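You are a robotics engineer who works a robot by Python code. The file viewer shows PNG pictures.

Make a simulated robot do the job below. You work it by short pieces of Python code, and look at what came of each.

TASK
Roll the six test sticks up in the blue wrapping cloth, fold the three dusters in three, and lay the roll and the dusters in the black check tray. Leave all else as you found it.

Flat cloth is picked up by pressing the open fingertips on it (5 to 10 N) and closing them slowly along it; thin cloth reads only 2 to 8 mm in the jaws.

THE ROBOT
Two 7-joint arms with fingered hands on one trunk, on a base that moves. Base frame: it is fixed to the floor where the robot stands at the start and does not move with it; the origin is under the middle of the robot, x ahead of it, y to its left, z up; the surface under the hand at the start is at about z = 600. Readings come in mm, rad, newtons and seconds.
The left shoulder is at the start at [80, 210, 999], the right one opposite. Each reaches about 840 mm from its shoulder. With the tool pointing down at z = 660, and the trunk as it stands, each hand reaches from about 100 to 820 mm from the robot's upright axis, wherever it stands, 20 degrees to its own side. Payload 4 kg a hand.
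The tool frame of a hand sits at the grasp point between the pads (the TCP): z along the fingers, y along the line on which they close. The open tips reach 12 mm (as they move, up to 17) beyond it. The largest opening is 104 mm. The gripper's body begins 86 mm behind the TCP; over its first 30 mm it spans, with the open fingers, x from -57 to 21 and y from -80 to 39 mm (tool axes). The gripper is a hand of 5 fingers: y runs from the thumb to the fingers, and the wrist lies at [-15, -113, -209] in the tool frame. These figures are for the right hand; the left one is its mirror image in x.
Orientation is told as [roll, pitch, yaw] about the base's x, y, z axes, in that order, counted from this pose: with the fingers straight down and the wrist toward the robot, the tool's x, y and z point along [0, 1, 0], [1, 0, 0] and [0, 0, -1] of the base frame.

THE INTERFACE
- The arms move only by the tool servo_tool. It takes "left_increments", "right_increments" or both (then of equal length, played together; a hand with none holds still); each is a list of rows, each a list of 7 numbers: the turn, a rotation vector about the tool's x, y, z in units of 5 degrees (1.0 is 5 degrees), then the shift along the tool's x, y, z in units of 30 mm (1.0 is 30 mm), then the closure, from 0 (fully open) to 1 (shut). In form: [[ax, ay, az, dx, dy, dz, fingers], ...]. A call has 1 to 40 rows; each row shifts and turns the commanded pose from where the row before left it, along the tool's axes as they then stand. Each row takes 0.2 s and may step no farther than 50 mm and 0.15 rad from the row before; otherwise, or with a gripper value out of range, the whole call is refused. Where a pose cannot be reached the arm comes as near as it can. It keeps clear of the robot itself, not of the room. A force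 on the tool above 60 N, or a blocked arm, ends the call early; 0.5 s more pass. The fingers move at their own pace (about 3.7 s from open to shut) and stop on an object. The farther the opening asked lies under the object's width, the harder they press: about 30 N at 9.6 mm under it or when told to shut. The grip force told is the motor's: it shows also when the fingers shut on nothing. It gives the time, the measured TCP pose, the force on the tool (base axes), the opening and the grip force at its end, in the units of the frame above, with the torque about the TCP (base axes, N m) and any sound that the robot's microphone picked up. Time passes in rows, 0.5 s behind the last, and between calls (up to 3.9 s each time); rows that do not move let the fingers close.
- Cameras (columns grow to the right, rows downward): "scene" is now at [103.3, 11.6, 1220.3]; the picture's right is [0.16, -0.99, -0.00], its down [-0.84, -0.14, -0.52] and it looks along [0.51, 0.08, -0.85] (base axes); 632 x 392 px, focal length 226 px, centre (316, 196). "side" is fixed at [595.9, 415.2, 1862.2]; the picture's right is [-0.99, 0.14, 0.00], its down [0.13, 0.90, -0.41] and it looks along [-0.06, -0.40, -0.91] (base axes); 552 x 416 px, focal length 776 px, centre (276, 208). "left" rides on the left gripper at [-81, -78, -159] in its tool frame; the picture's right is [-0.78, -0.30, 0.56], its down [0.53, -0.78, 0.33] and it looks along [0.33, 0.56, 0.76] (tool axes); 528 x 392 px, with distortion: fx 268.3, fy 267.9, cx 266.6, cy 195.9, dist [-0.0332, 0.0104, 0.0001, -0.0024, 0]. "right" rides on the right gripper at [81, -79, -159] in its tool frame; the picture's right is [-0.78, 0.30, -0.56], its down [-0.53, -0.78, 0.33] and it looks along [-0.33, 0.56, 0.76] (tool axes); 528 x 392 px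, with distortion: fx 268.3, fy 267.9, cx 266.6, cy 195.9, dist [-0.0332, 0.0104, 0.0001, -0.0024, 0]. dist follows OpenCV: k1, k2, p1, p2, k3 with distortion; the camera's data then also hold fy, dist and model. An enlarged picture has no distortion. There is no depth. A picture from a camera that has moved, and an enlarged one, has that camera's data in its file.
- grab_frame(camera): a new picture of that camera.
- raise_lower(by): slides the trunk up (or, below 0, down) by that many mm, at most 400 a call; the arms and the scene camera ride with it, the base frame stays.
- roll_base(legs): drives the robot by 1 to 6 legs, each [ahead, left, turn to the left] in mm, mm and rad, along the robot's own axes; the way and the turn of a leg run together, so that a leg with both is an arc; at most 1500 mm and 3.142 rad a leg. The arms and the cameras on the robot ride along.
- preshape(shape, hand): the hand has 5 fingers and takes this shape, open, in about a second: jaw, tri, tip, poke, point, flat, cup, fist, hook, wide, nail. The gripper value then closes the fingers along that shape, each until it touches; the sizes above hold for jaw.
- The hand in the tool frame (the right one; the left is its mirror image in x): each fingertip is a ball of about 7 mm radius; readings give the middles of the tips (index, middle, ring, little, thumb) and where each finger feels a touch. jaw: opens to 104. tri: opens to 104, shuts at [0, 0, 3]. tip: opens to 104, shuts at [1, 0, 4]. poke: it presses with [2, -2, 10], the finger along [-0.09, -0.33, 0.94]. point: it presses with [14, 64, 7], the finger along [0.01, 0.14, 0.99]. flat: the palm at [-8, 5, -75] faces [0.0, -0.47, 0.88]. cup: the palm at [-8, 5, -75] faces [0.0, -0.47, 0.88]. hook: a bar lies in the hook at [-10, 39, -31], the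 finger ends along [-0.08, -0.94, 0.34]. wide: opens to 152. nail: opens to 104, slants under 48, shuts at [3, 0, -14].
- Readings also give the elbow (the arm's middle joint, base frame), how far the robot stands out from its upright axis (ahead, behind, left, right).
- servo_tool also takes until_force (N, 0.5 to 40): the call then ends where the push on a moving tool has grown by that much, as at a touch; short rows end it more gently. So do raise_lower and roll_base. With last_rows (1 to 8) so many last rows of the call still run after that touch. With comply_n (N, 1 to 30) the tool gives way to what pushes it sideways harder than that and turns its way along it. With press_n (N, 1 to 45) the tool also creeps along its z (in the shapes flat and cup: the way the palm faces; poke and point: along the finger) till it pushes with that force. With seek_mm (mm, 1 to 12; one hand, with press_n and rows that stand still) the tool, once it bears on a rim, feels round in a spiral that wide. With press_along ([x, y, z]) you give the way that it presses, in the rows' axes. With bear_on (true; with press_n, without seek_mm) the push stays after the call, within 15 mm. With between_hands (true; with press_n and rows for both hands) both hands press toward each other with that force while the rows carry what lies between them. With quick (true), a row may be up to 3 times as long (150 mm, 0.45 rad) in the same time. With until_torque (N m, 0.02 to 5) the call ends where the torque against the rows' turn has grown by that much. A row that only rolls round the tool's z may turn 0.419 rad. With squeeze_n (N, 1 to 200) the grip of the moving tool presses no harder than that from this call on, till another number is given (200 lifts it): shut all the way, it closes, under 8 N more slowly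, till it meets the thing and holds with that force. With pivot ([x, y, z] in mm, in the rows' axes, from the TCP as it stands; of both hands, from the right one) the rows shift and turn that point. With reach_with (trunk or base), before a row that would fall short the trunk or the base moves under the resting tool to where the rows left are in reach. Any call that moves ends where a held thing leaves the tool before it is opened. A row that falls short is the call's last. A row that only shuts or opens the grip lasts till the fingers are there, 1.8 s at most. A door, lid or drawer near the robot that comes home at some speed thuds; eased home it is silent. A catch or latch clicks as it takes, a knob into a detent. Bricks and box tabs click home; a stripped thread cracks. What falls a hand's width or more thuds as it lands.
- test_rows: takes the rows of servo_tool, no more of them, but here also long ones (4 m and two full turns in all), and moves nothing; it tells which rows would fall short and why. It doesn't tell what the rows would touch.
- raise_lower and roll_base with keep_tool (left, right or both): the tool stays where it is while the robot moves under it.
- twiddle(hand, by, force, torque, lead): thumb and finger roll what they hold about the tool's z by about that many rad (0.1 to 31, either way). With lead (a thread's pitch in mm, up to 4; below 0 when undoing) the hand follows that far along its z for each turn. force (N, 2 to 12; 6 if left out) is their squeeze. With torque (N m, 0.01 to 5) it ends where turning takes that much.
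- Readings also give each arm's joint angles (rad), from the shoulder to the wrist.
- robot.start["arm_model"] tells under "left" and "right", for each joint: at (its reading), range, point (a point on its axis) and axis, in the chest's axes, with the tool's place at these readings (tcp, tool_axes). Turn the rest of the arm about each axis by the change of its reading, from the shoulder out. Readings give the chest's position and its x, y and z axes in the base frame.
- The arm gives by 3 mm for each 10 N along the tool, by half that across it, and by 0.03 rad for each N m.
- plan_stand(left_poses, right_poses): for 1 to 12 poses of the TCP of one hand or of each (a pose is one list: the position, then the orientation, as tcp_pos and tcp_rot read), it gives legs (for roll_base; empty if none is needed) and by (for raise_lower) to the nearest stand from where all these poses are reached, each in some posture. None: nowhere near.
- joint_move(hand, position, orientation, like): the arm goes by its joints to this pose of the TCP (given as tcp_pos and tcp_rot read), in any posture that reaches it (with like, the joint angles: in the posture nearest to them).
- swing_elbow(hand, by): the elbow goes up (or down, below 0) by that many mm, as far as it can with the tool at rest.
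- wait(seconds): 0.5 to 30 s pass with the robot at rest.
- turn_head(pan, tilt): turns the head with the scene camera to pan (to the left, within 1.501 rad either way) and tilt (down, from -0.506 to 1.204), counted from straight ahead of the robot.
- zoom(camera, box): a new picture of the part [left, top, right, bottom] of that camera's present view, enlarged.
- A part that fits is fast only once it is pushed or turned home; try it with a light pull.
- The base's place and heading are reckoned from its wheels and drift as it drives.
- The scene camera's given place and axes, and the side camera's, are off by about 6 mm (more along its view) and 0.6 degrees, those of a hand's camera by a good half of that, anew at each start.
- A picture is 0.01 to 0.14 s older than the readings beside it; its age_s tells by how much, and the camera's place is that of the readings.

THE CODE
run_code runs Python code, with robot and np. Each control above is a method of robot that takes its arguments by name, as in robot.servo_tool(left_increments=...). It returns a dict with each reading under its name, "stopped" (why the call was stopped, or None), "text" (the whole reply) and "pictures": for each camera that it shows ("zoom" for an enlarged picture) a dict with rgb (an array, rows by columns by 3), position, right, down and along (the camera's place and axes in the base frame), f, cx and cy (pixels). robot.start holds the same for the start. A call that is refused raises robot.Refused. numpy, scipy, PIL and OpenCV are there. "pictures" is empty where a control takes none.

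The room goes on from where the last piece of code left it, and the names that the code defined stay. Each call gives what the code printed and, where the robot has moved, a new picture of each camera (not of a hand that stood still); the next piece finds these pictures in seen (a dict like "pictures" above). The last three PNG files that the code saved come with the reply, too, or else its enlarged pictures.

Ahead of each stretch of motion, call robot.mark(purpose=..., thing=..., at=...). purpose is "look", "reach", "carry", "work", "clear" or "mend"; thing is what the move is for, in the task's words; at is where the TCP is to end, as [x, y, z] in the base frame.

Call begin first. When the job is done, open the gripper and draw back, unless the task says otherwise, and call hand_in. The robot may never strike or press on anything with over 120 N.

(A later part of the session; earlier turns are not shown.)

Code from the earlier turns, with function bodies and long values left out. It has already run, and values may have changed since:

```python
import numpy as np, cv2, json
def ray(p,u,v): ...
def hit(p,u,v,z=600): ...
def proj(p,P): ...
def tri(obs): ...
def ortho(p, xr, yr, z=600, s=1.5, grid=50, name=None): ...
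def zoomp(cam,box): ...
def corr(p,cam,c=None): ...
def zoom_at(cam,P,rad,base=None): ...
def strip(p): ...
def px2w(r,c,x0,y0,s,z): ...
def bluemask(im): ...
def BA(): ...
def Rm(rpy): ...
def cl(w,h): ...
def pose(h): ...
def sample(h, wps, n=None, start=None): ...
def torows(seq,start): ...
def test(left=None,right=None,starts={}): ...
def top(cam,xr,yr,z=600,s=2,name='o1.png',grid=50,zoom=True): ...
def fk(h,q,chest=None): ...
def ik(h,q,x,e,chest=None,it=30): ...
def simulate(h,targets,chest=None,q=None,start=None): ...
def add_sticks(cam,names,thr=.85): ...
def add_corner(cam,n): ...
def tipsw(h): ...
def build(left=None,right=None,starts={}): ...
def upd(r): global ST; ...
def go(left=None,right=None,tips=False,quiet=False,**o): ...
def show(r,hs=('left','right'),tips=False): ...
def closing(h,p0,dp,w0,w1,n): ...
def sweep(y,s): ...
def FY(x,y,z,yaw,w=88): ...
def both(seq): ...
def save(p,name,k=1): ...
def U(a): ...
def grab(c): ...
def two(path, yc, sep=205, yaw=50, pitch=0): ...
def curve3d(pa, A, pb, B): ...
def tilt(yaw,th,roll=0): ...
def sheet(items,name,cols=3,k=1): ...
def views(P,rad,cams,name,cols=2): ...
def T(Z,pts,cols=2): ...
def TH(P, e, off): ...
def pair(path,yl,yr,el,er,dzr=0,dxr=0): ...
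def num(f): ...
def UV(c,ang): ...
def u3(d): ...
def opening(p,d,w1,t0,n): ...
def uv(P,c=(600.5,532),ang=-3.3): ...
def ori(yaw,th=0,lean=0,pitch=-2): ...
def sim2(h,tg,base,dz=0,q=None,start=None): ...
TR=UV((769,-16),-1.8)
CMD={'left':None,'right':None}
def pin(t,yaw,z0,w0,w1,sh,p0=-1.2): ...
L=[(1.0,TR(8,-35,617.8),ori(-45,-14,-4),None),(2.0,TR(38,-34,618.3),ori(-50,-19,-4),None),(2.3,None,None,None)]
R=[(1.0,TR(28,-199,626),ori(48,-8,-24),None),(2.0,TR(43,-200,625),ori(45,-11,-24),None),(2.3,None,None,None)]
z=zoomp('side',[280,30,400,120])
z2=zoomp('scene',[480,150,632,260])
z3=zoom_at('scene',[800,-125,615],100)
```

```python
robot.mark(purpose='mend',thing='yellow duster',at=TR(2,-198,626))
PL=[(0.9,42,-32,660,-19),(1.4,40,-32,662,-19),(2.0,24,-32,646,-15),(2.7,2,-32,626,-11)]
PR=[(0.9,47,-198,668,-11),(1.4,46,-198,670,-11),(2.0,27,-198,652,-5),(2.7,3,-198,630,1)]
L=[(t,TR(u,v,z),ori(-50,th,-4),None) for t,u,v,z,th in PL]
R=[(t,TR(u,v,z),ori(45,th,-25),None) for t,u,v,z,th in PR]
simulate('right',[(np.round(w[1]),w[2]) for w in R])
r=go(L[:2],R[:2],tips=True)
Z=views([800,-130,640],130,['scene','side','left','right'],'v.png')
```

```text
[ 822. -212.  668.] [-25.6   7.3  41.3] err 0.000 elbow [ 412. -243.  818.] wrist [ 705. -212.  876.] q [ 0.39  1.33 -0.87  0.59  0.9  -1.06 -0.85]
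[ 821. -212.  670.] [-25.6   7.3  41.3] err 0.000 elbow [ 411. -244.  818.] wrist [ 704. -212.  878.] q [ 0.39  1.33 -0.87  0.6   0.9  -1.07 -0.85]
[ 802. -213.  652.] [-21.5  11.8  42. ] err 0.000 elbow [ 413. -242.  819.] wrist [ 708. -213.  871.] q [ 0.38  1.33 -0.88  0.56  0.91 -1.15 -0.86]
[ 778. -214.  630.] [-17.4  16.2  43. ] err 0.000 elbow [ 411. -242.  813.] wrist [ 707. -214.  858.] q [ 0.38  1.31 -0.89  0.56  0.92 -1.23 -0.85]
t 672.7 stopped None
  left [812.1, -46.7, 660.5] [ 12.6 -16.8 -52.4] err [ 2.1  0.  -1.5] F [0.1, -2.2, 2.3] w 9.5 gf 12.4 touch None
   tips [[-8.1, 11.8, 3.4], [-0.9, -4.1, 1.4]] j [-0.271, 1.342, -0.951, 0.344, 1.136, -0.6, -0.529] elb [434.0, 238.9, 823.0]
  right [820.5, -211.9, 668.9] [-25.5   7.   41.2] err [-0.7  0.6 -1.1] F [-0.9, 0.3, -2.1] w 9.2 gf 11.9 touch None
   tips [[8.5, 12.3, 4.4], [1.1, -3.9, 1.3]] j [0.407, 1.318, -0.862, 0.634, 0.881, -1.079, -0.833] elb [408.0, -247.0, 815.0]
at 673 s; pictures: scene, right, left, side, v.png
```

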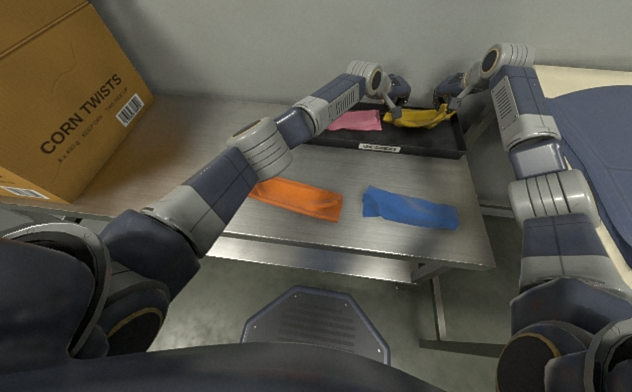

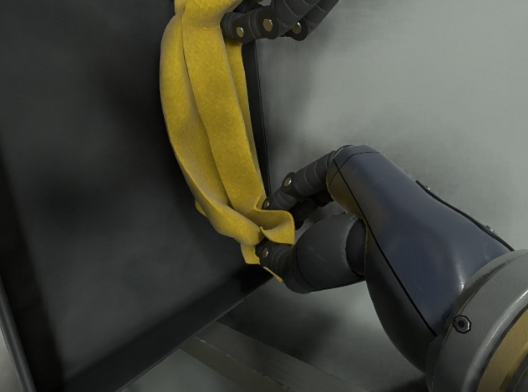

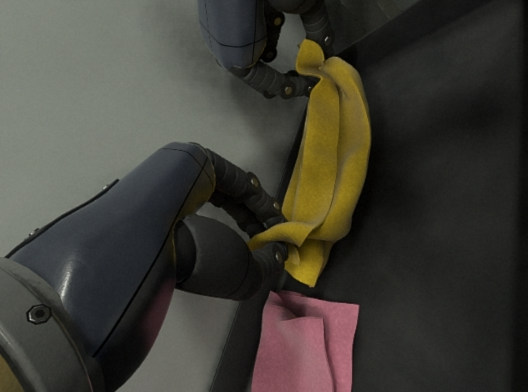

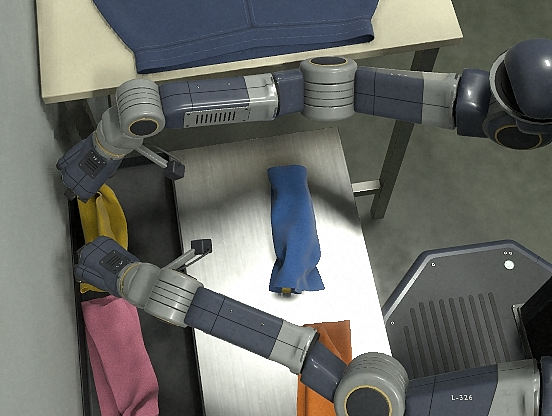

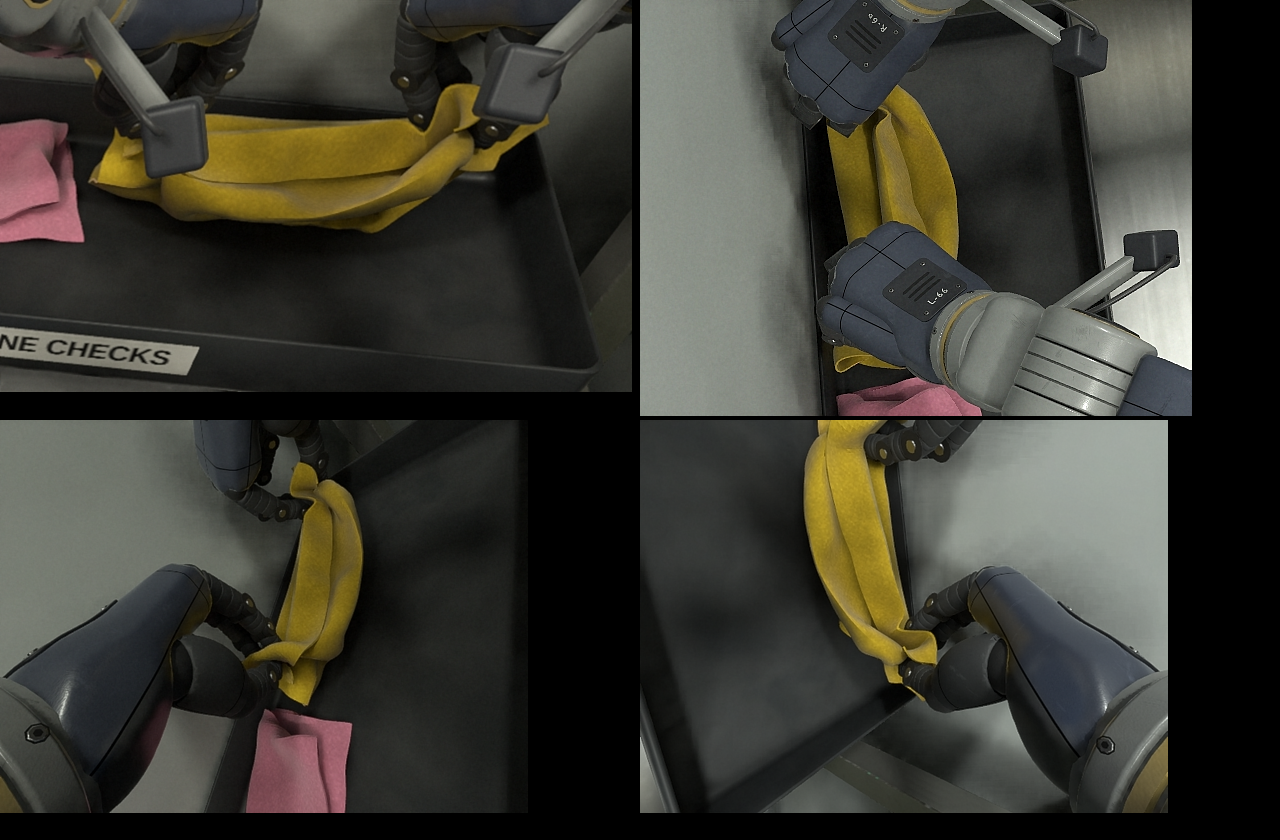

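```python
robot.mark(purpose='mend',thing='yellow duster',at=TR(46,33,742))
path=[(1.0,42,-110,742,-19,-11,-24),(2.1,44,0,752,-16,-13,-10),(3.1,46,114,745,-15,-15,0)]
L=[(t,TR(u,v+83,z),ori(-50,thl,le*0.2),None) for t,u,v,z,thl,thr,le in path]
R=[(t,TR(u,v-83,z),ori(45,thr,le),None) for t,u,v,z,thl,thr,le in path]
simulate('right',[(np.round(w[1]),w[2]) for w in R])
r=go(L,R,tips=True)
Z=views([800,100,690],140,['scene','side','left','right'],'v.png')
```

```text
[ 817. -208.  742.] [-24.8   6.7  41.6] err 0.000 elbow [ 419. -248.  851.] wrist [ 701. -212.  950.] q [ 0.4   1.45 -0.83  0.62  0.92 -1.21 -0.83]
[816. -98. 752.] [-16.2  -4.2  44.7] err 0.000 elbow [ 425. -225.  833.] wrist [ 694. -157.  948.] q [ 0.32  1.39 -0.76  0.74  0.99 -1.18 -0.68]
[814.  16. 745.] [-10.8 -12.5  46.4] err 0.000 elbow [ 431. -186.  812.] wrist [689. -80. 924.] q [ 0.19  1.32 -0.74  0.78  1.   -1.05 -0.54]
t 677.7 stopped None
  left [809.1, 181.5, 745.2] [ 11.9 -11.4 -51.3] err [ 0.3 -0.8  0.2] F [0.3, -0.9, 0.9] w 9.5 gf 12.0 touch None
   tips [[-8.1, 11.8, 3.4], [-0.9, -4.1, 1.4]] j [0.267, 1.361, -0.876, 0.791, 1.199, -1.051, -0.639] elb [427.0, 392.0, 827.0]
  right [812.9, 15.9, 745.5] [-10.7 -13.   46.3] err [-1.1 -0.5  0.5] F [-0.8, 1.3, 0.0] w 9.2 gf 11.9 touch None
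   tips [[8.5, 12.3, 4.4], [1.1, -3.9, 1.3]] j [0.208, 1.311, -0.761, 0.82, 1.016, -1.049, -0.517] elb [428.0, -192.0, 811.0]
at 678 s; pictures: scene, right, left, side, v.png
```

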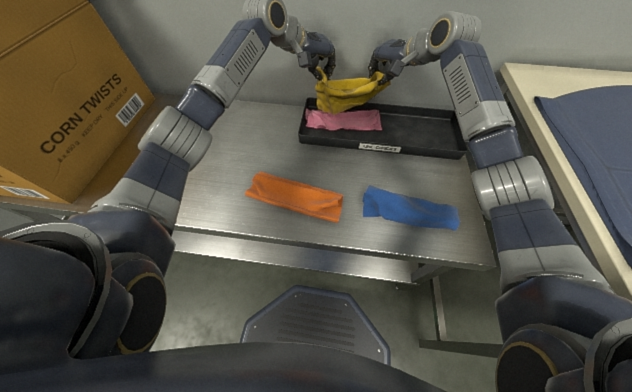

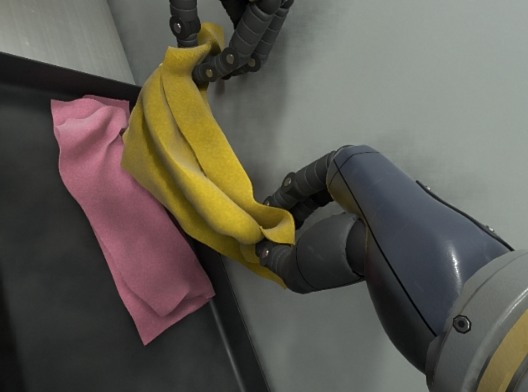

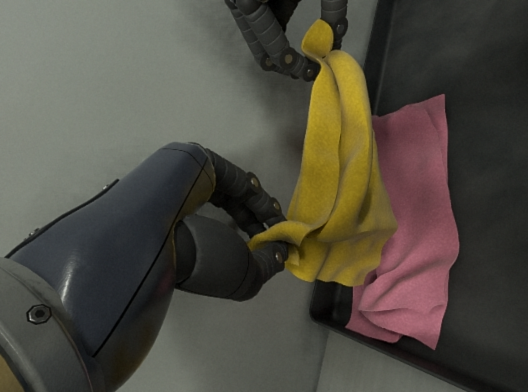

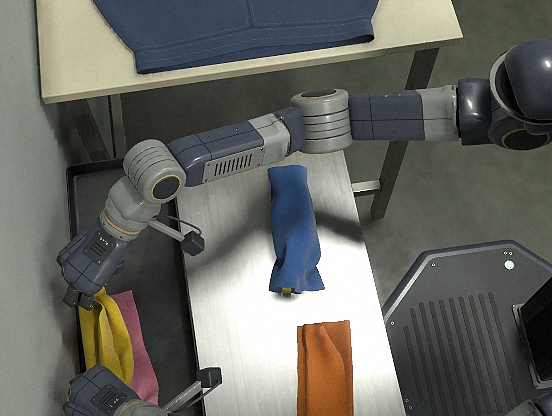

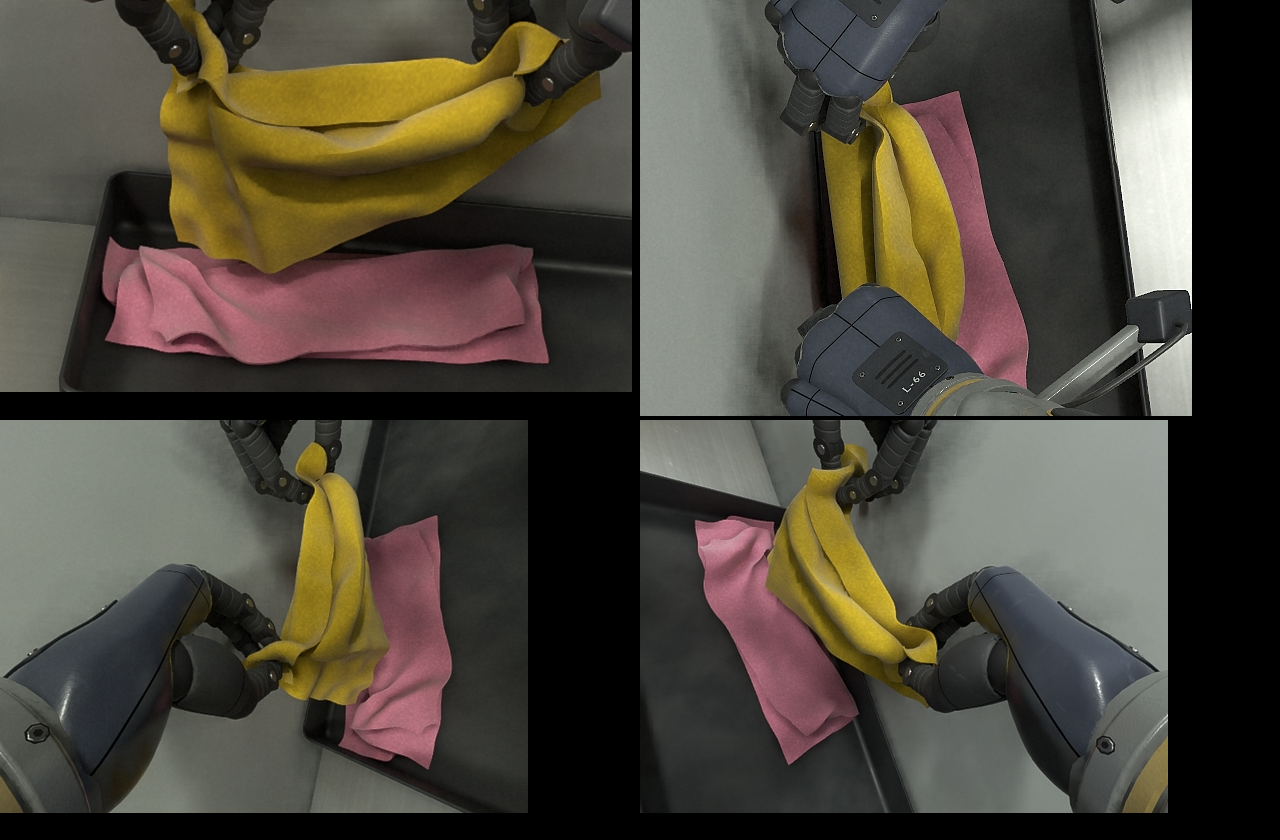

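```python
robot.mark(purpose='carry',thing='yellow duster',at=TR(-40,30,628))
PL=[(0.5,47,198,727,-15),(1.1,22,198,711,-11),(1.7,-5,198,689,-8),(2.3,-27,198,659,-5),(2.9,-39,198,631,-3)]
PR=[(0.5,48,30,724,-15),(1.1,37,30,701,-13),(1.7,14,30,677,-10),(2.3,-16,30,652,-6),(2.9,-39,30,630,-3)]
L=[(t,TR(u,v,z),ori(-50,th,0),None) for t,u,v,z,th in PL]
R=[(t,TR(u,v,z),ori(45,th,0),None) for t,u,v,z,th in PR]
r=go(L,R,tips=True)
Z=views([745,100,620],135,['scene','side','left','right'],'v.png')
```

```text
t 681.0 stopped None
  left [724.1, 180.6, 630.7] [  2.5  -3.7 -49.8] err [-0.2 -0.1 -1.7] F [-0.2, -0.5, 0.8] w 9.5 gf 12.5 touch None
   tips [[-8.1, 11.8, 3.4], [-0.9, -4.1, 1.4]] j [0.407, 1.122, -1.012, 1.056, 1.161, -1.108, -0.473] elb [388.0, 421.0, 762.0]
  right [728.7, 13.2, 630.1] [-2.  -4.3 45. ] err [-1.5  0.4 -1. ] F [0.3, 1.3, 2.4] w 8.9 gf 12.4 touch None
   tips [[8.5, 12.3, 4.4], [1.1, -3.9, 1.3]] j [0.323, 1.045, -0.845, 1.072, 0.962, -1.148, -0.389] elb [386.0, -213.0, 739.0]
at 681 s; pictures: scene, right, left, side, v.png
```

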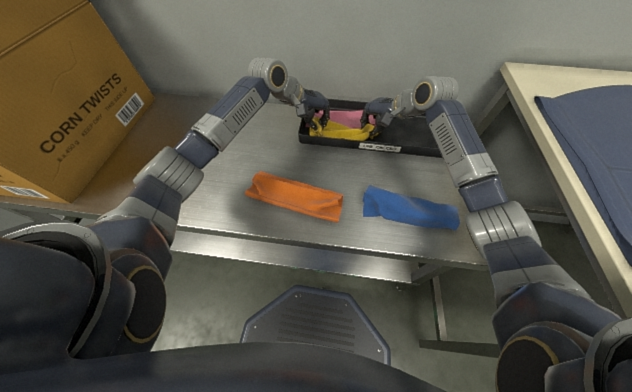

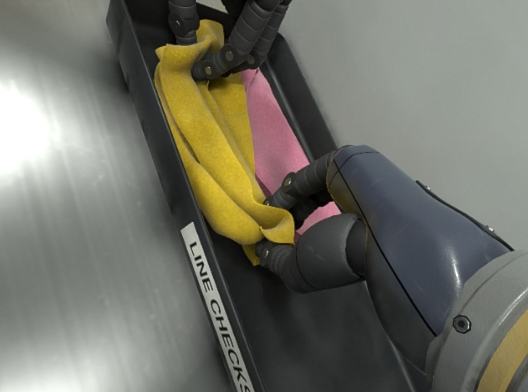

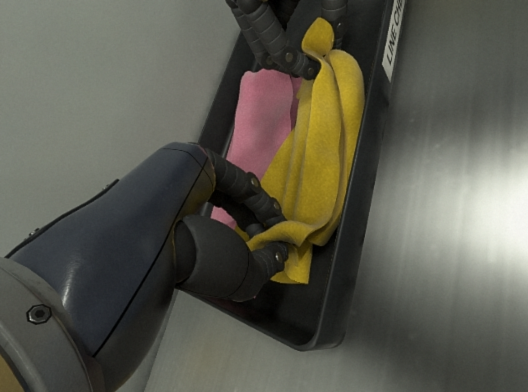

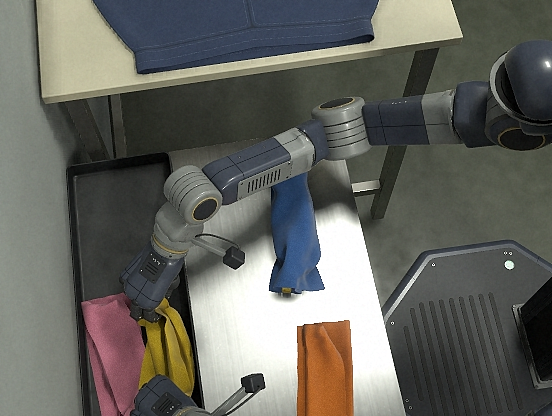

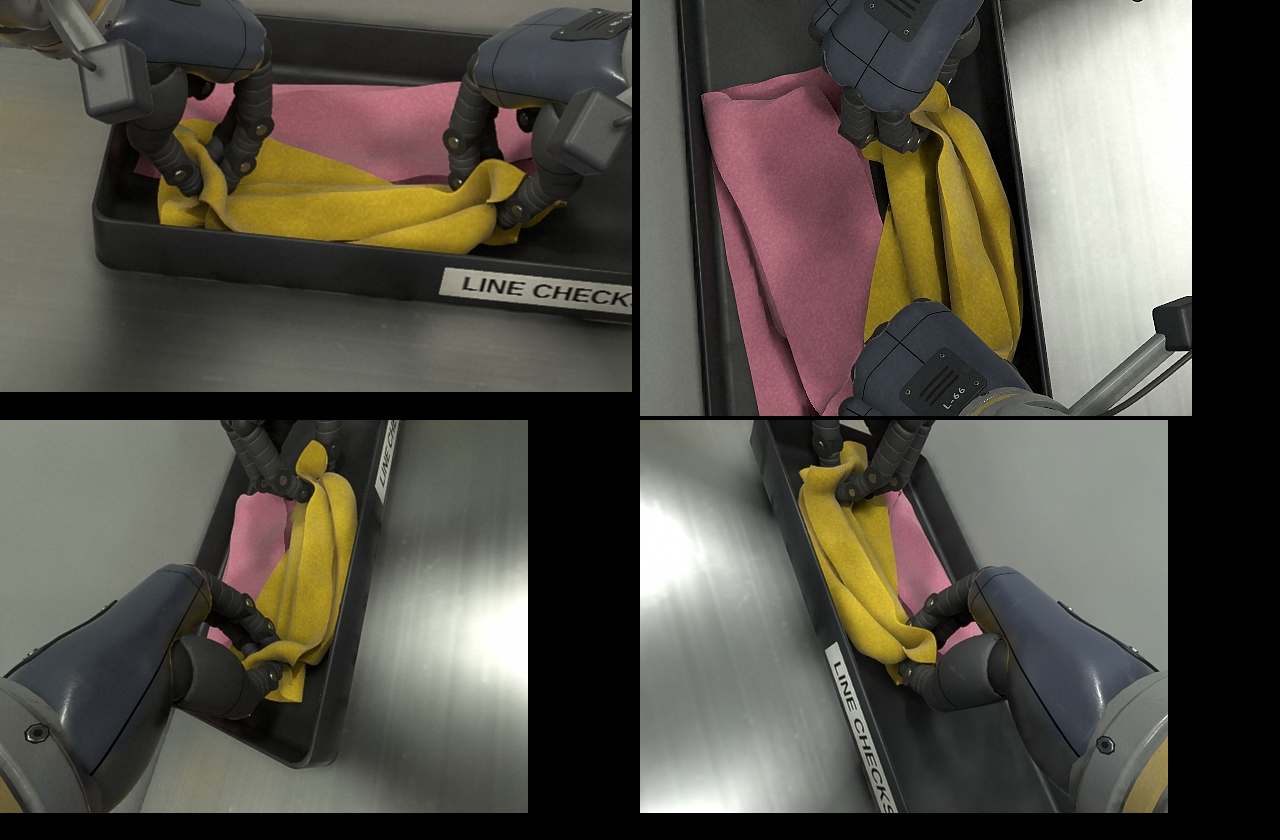

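```python
robot.mark(purpose='clear',thing='yellow duster',at=[720,-10,670])
pl=np.array(TR(-35,194,618.5)); pr=np.array(TR(-35,24,617))
n=8
L=[(0.6,pl,ori(-50,0,0,0),None)]+[(0.6+(k+1)*.2,pl-u3(-50)*12*(k+1)/n+[0,0,1.5*(k+1)/n],ori(-50,0,0,-1.5*(k+1)/n),16+32*k/(n-1)) for k in range(n)]
R=[(0.6,pr,ori(45,0,0,0),None)]+[(0.6+(k+1)*.2,pr-u3(45)*18*(k+1)/n+[0,0,1.5*(k+1)/n],ori(45,0,0,-1.5*(k+1)/n),16+38*k/(n-1)) for k in range(n)]
r=go(L+[(2.5,None,None,48)],R+[(2.5,None,None,54)],tips=True)
Z=views([745,100,620],135,['scene','side','left','right'],'v.png')
```

```text
t 684.0 stopped None
  left [719.2, 185.1, 619.2] [ -0.2  -1.4 -49.7] err [-1.  -0.9 -0.8] F [1.0, -1.0, 1.1] w 47.8 gf 0.0 touch None
   tips [[-9.3, 32.6, 3.8], [0.3, -31.7, 2.7]] j [0.391, 1.124, -1.0, 1.002, 1.185, -1.147, -0.492] elb [390.0, 418.0, 762.0]
  right [719.0, -5.8, 618.4] [ 0.1 -2.  45. ] err [-1.5  0.  -0.1] F [-0.9, 1.5, 3.2] w 35.1 gf 1.8 touch None
   tips [[8.5, 21.6, 2.4], [-0.5, -22.9, 2.9]] j [0.353, 1.031, -0.834, 1.058, 0.988, -1.197, -0.426] elb [380.0, -220.0, 736.0]
at 684 s; pictures: scene, right, left, side, v.png
```

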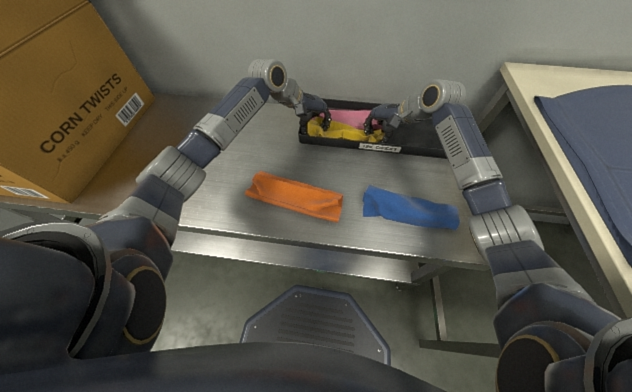

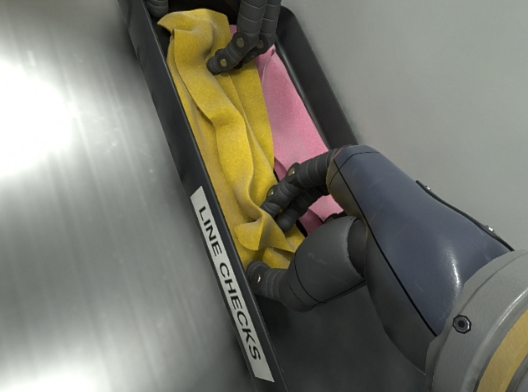

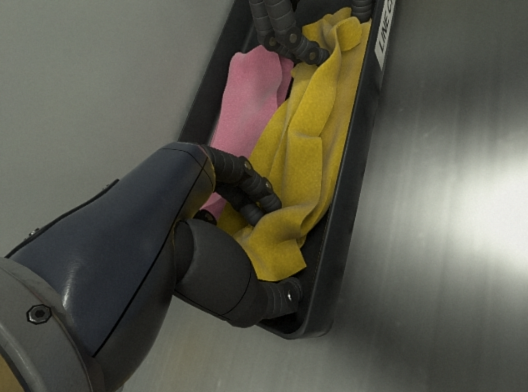

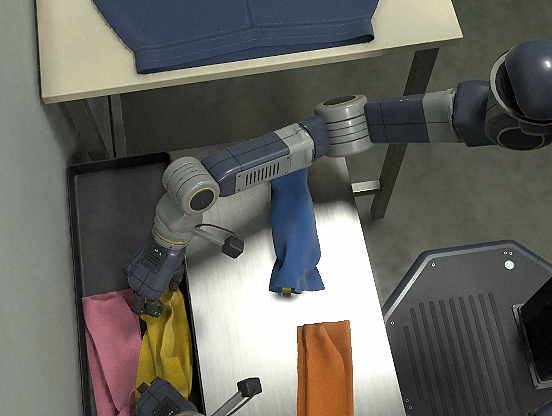

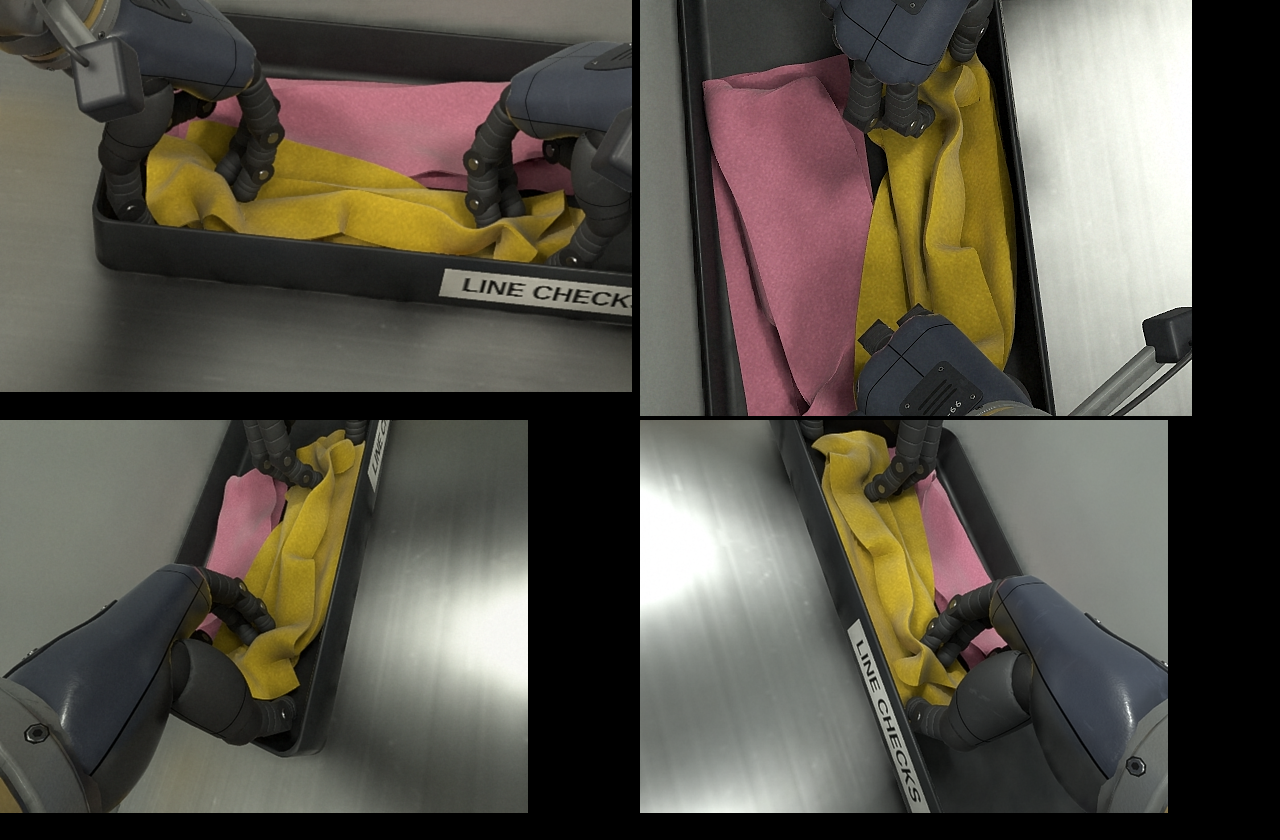

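```python
pl=CMD['left'][0]; pr=CMD['right'][0]
r=go([(0.5,pl+[2,-2,18],None,48),(1.3,pl+[-15,15,75],None,48)],[(0.5,pr+[1,1,18],None,44),(1.3,pr+[-15,-20,75],None,48)])
Z=views([745,100,620],135,['scene','side','left','right'],'v.png')
q=top('side',(660,880),(-60,240),z=612,s=3,name='o1.png',grid=20)
z=zoom_at('scene',[735,95,615],105); save(z,'p3.png',2)
```

```text
t 685.7 stopped None
  left [704.8, 200.1, 693.6] [ -0.2  -1.2 -49.6] err [-1.1 -0.2  0.5] F [-0.2, -1.0, -0.5] w 47.8 gf 0.2 touch None
  right [704.3, -25.9, 692.1] [ 0.1 -2.  45. ] err [-1.9 -1.   0.5] F [-2.3, -1.0, -2.4] w 47.8 gf 0.0 touch None
at 686 s; pictures: scene, right, left, side, v.png, o1.png, p3.png
```

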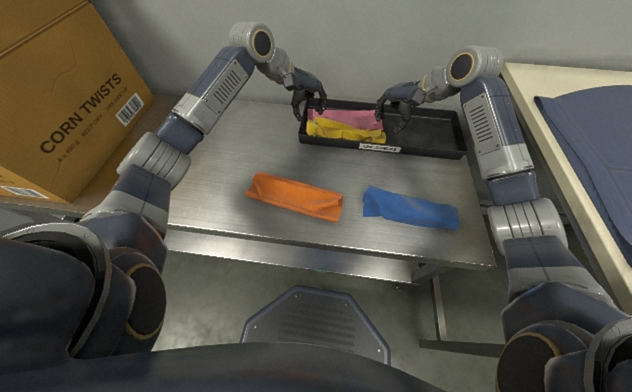

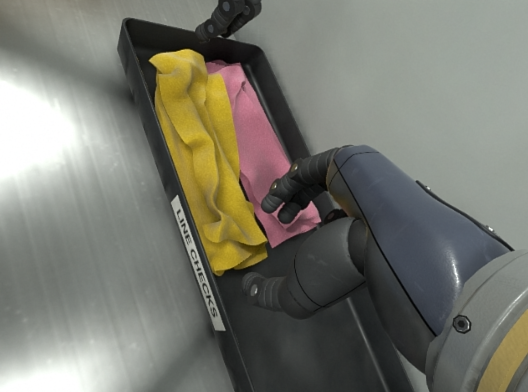

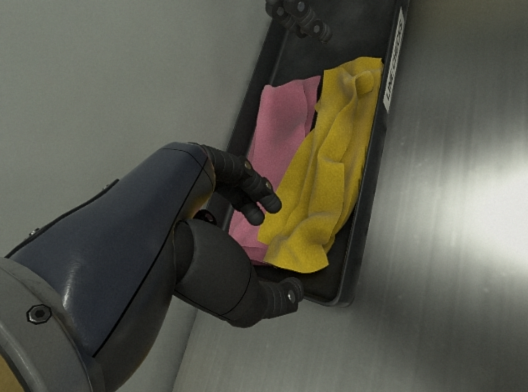

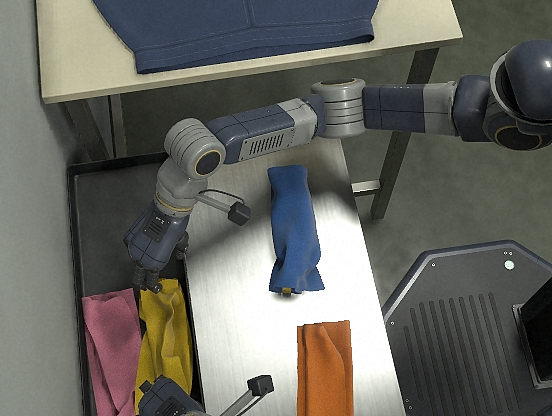

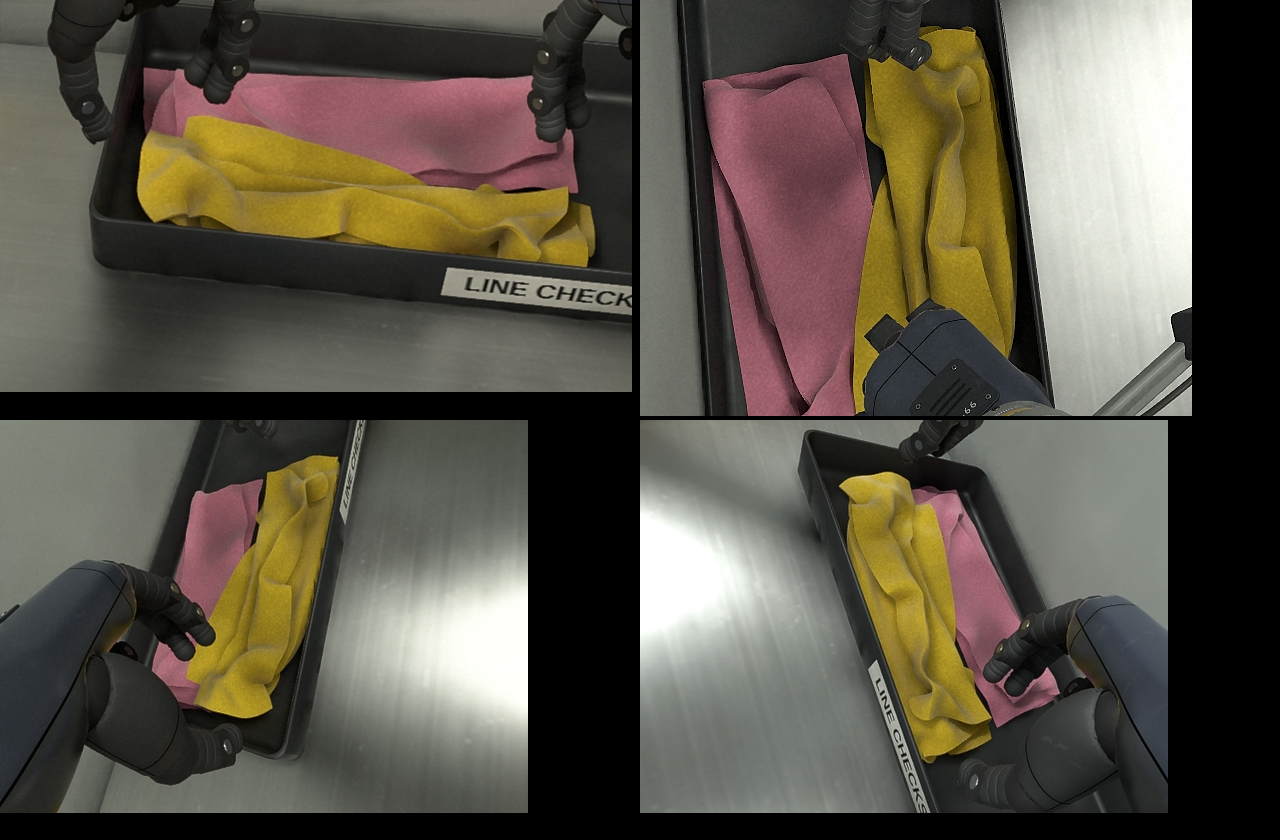

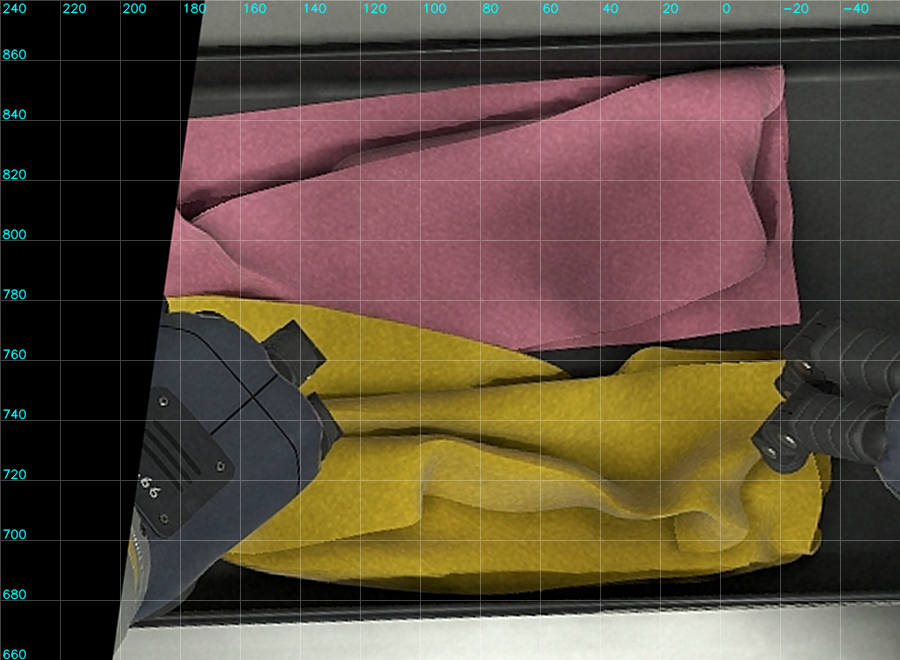

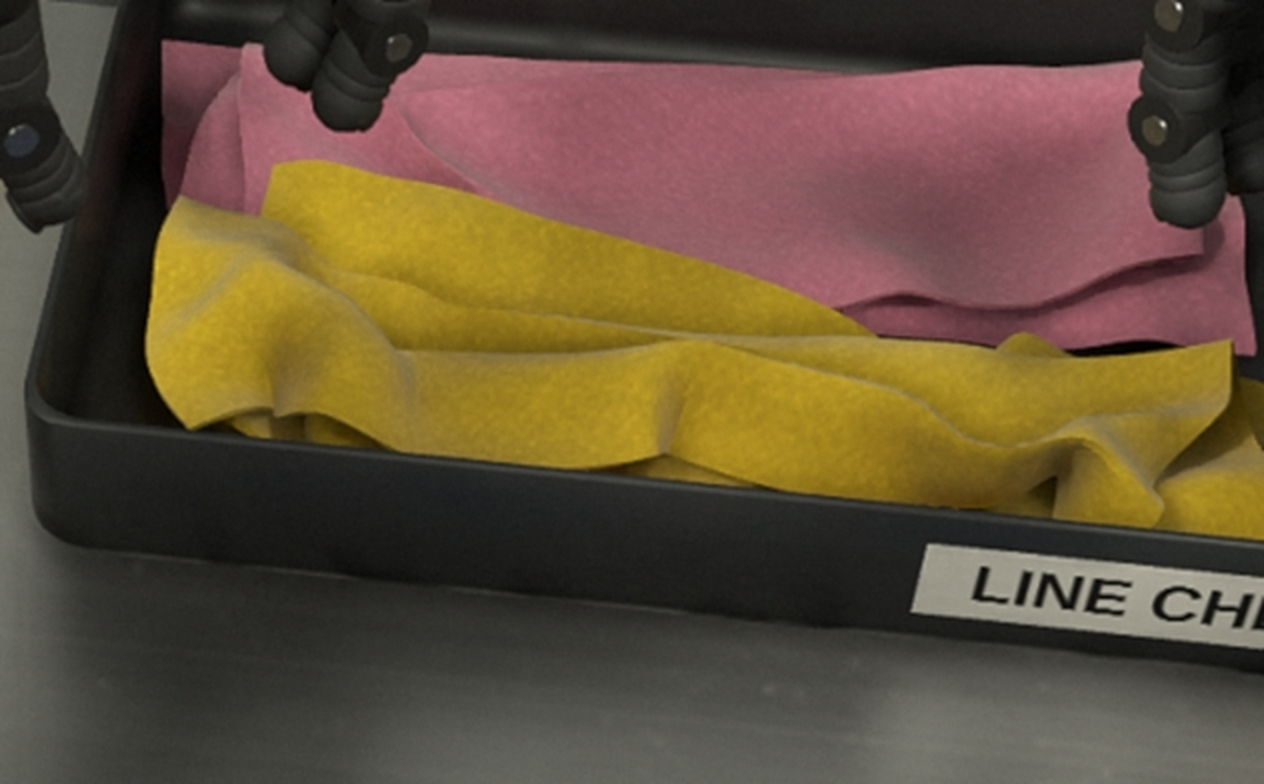

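```python
q=top('scene',(390,570),(40,360),z=605,s=3,name='o1.png',grid=20)
CMD={'left':None,'right':None}
robot.mark(purpose='reach',thing='orange duster',at=[468,115,612])
tL=np.array([485.6,286,0.]); tR=np.array([468.5,115.5,0.])
L=[(1.1,[590,250,690],[0,-1.5,-54],61),(2.1,tL+[0,0,648],[0,-1.2,-58.5],61)]
R=[(1.1,[595,60,690],[0,-1.5,41],62),(2.1,tR+[0,0,648],[0,-1.4,37.3],62)]
simulate('right',[(np.round(w[1]),w[2]) for w in R]); simulate('left',[(np.round(w[1]),w[2]) for w in L])
```

```text
[595  60 690] [0, -1.5, 41] err 0.000 elbow [ 368. -226.  723.] wrist [515. -29. 896.] q [ 0.39  0.97 -0.93  1.66  0.82 -1.48  0.13]
[468. 116. 648.] [0, -1.4, 37.3] err 0.000 elbow [ 328. -201.  672.] wrist [383.  32. 854.] q [ 0.34  0.73 -1.16  2.04  0.47 -1.6   0.5 ]
[590 250 690] [0, -1.5, -54] err 0.000 elbow [316. 495. 741.] wrist [532. 355. 896.] q [ 0.8   1.04 -1.01  1.62  1.25 -1.46 -0.38]
[486. 286. 648.] [0, -1.2, -58.5] err 0.000 elbow [213. 499. 684.] wrist [437. 394. 855.] q [ 1.18  0.79 -1.14  1.95  1.25 -1.57 -0.53]
at 686 s; pictures: o1.png
```

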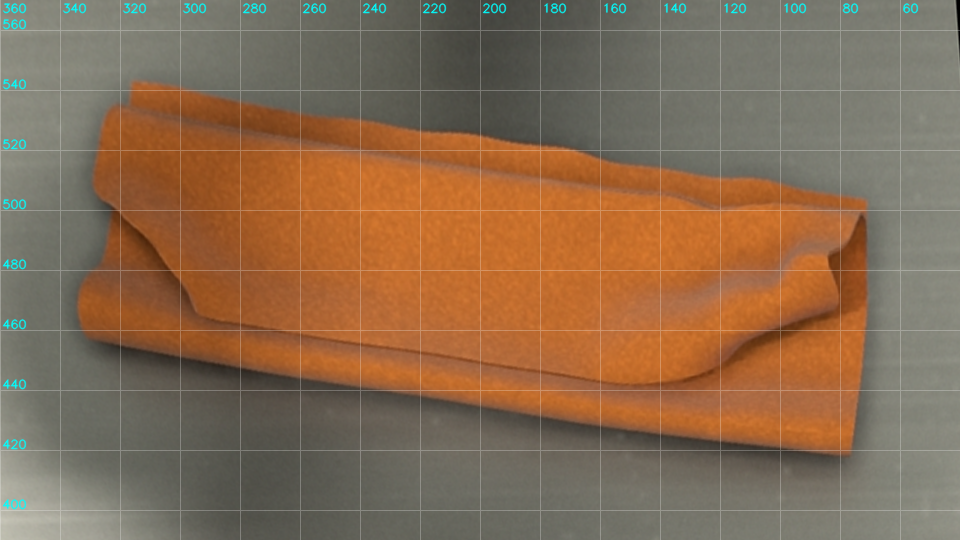

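```python
tL=np.array([484.5,286,0.]); tR=np.array([463,117,0.])
L=[(1.1,[590,250,690],[0,-1.5,-54],61),(2.1,tL+[0,0,648],[0,-1.2,-58.5],62),(2.9,tL+[0,0,612],[0,-1.0,-58.5],62),(3.3,None,None,62)]
R=[(1.1,[595,60,690],[0,-1.5,43],62),(2.1,tR+[0,0,648],[0,-1.4,42],63),(2.9,tR+[0,0,612],[0,-1.3,42],63),(3.3,None,None,63)]
r=go(L,R,tips=True)
print(r['left_ft_torque'],r['right_ft_torque'])
Z=views([475,200,610],140,['scene','side','left','right'],'v.png')
```

```text
t 689.0 stopped None
  left [484.4, 287.2, 613.9] [  0.4  -1.1 -58.6] err [-0.1  1.2  1.9] F [0.4, -0.4, 6.3] w 59.9 gf 0.0 touch None
   tips [[-9.1, 36.4, 3.6], [-0.2, -38.0, 3.1]] j [1.246, 0.688, -1.223, 1.93, 1.161, -1.532, -0.628] elb [192.0, 482.0, 667.0]
  right [462.1, 117.8, 614.5] [ 0.2 -1.  42. ] err [-0.9  0.8  2.5] F [-2.3, -0.1, 6.7] w 63.7 gf 0.0 touch None
   tips [[8.4, 38.7, 3.8], [-0.1, -39.0, 3.0]] j [0.433, 0.634, -1.262, 2.011, 0.449, -1.487, 0.38] elb [299.1, -209.0, 657.0]
[0.25, 0.14, 0.17] [-0.22, -0.18, -0.07]
at 689 s; pictures: scene, right, left, side, v.png
```

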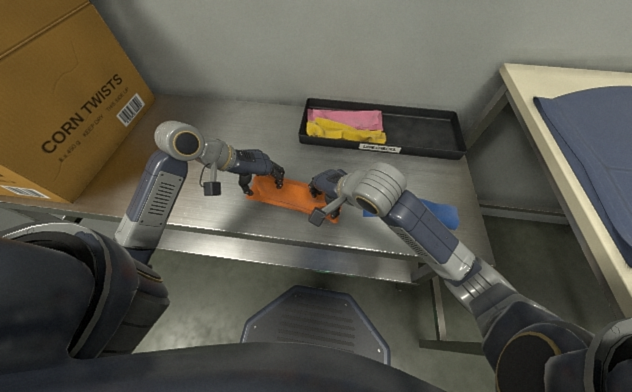

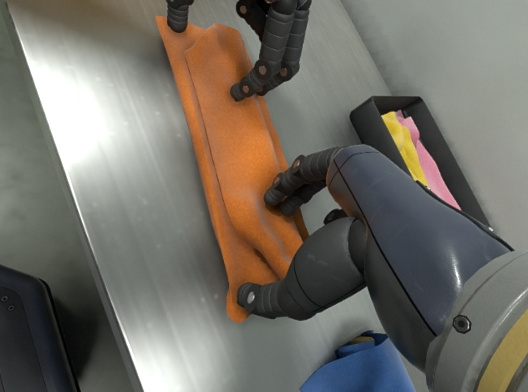

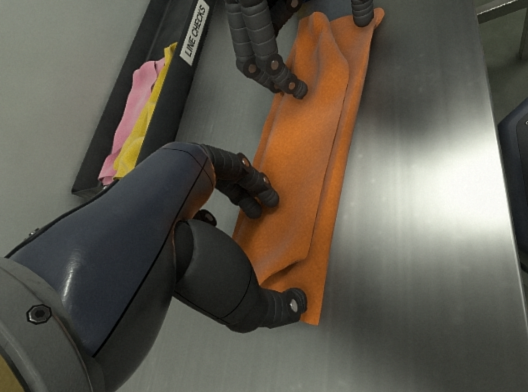

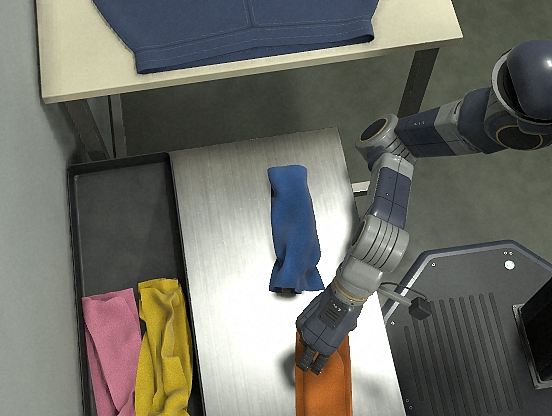

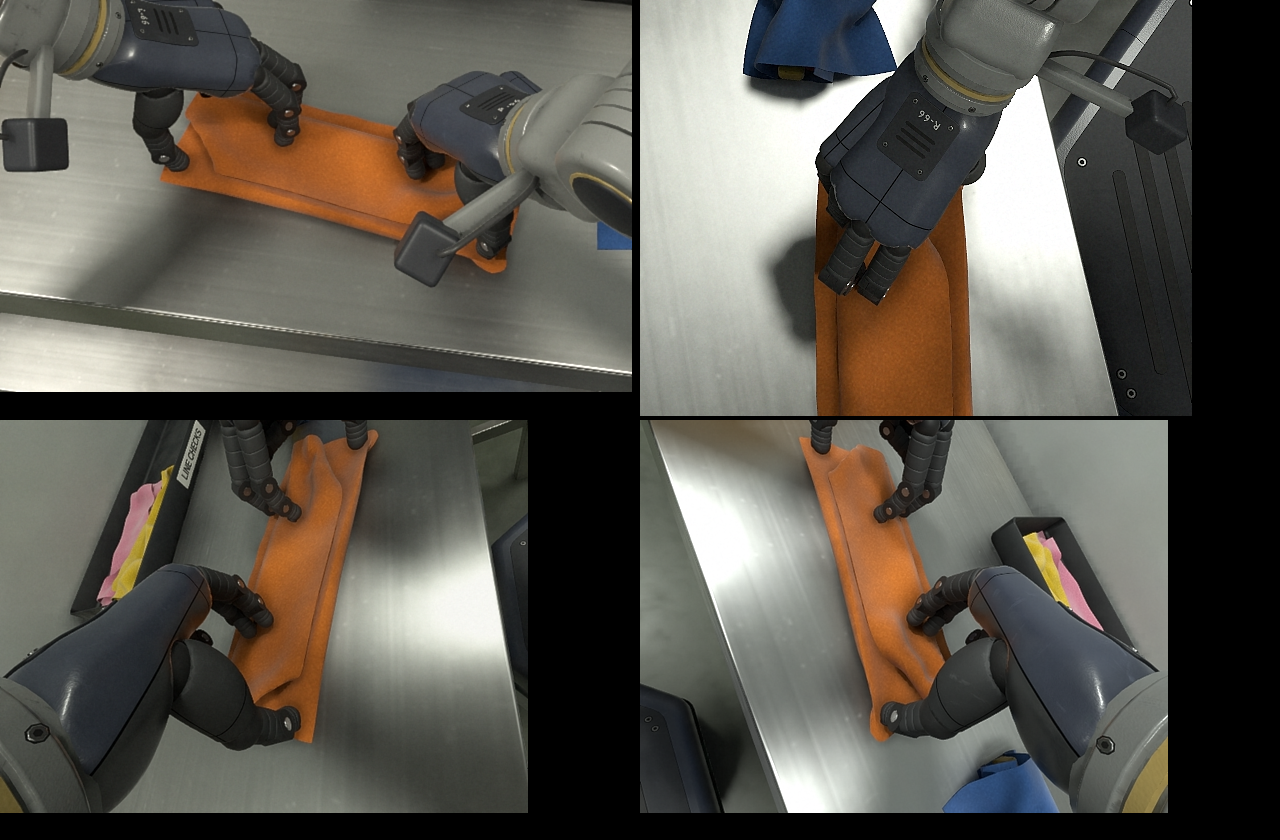

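```python
vv=np.array([0.151,0.988,0]); n=9
def pin2(t,yaw,z0,w0,w1,d,p0=-1.0):
    return [(0.4,t+[0,0,z0],[0,p0,yaw],w0)]+[(0.4+(k+1)*.2,t+[0,0,z0-1.0*(k+1)/n]+d*(k+1)/n,[0,p0-0.6*(k+1)/n,yaw],w0+(w1-w0)*(k+1)/n) for k in range(n)]
r=go(pin2(tL,-58.5,610.3,62,30,-12*vv),pin2(tR,42,610.4,63,30,12*vv,-1.2),tips=True)
Z=views([475,200,610],140,['scene','side','left','right'],'v.png')
```

```text
t 691.8 stopped None
  left [482.5, 274.5, 612.4] [  0.   -2.1 -58.5] err [-0.2  0.4  3.1] F [0.5, -0.5, 7.6] w 24.0 gf 2.3 touch None
   tips [[-8.2, 18.4, 2.3], [0.5, -11.8, 0.7]] j [1.239, 0.661, -1.236, 1.944, 1.143, -1.52, -0.611] elb [191.0, 476.0, 662.0]
  right [464.4, 129.2, 612.7] [ 0.  -1.8 42. ] err [-0.4  0.3  3.3] F [-0.7, -0.7, 6.4] w 21.9 gf 2.3 touch None
   tips [[7.5, 17.7, 3.1], [-0.2, -11.3, 0.7]] j [0.391, 0.637, -1.258, 1.988, 0.422, -1.468, 0.401] elb [304.0, -203.0, 658.0]
at 692 s; pictures: scene, right, left, side, v.png
```

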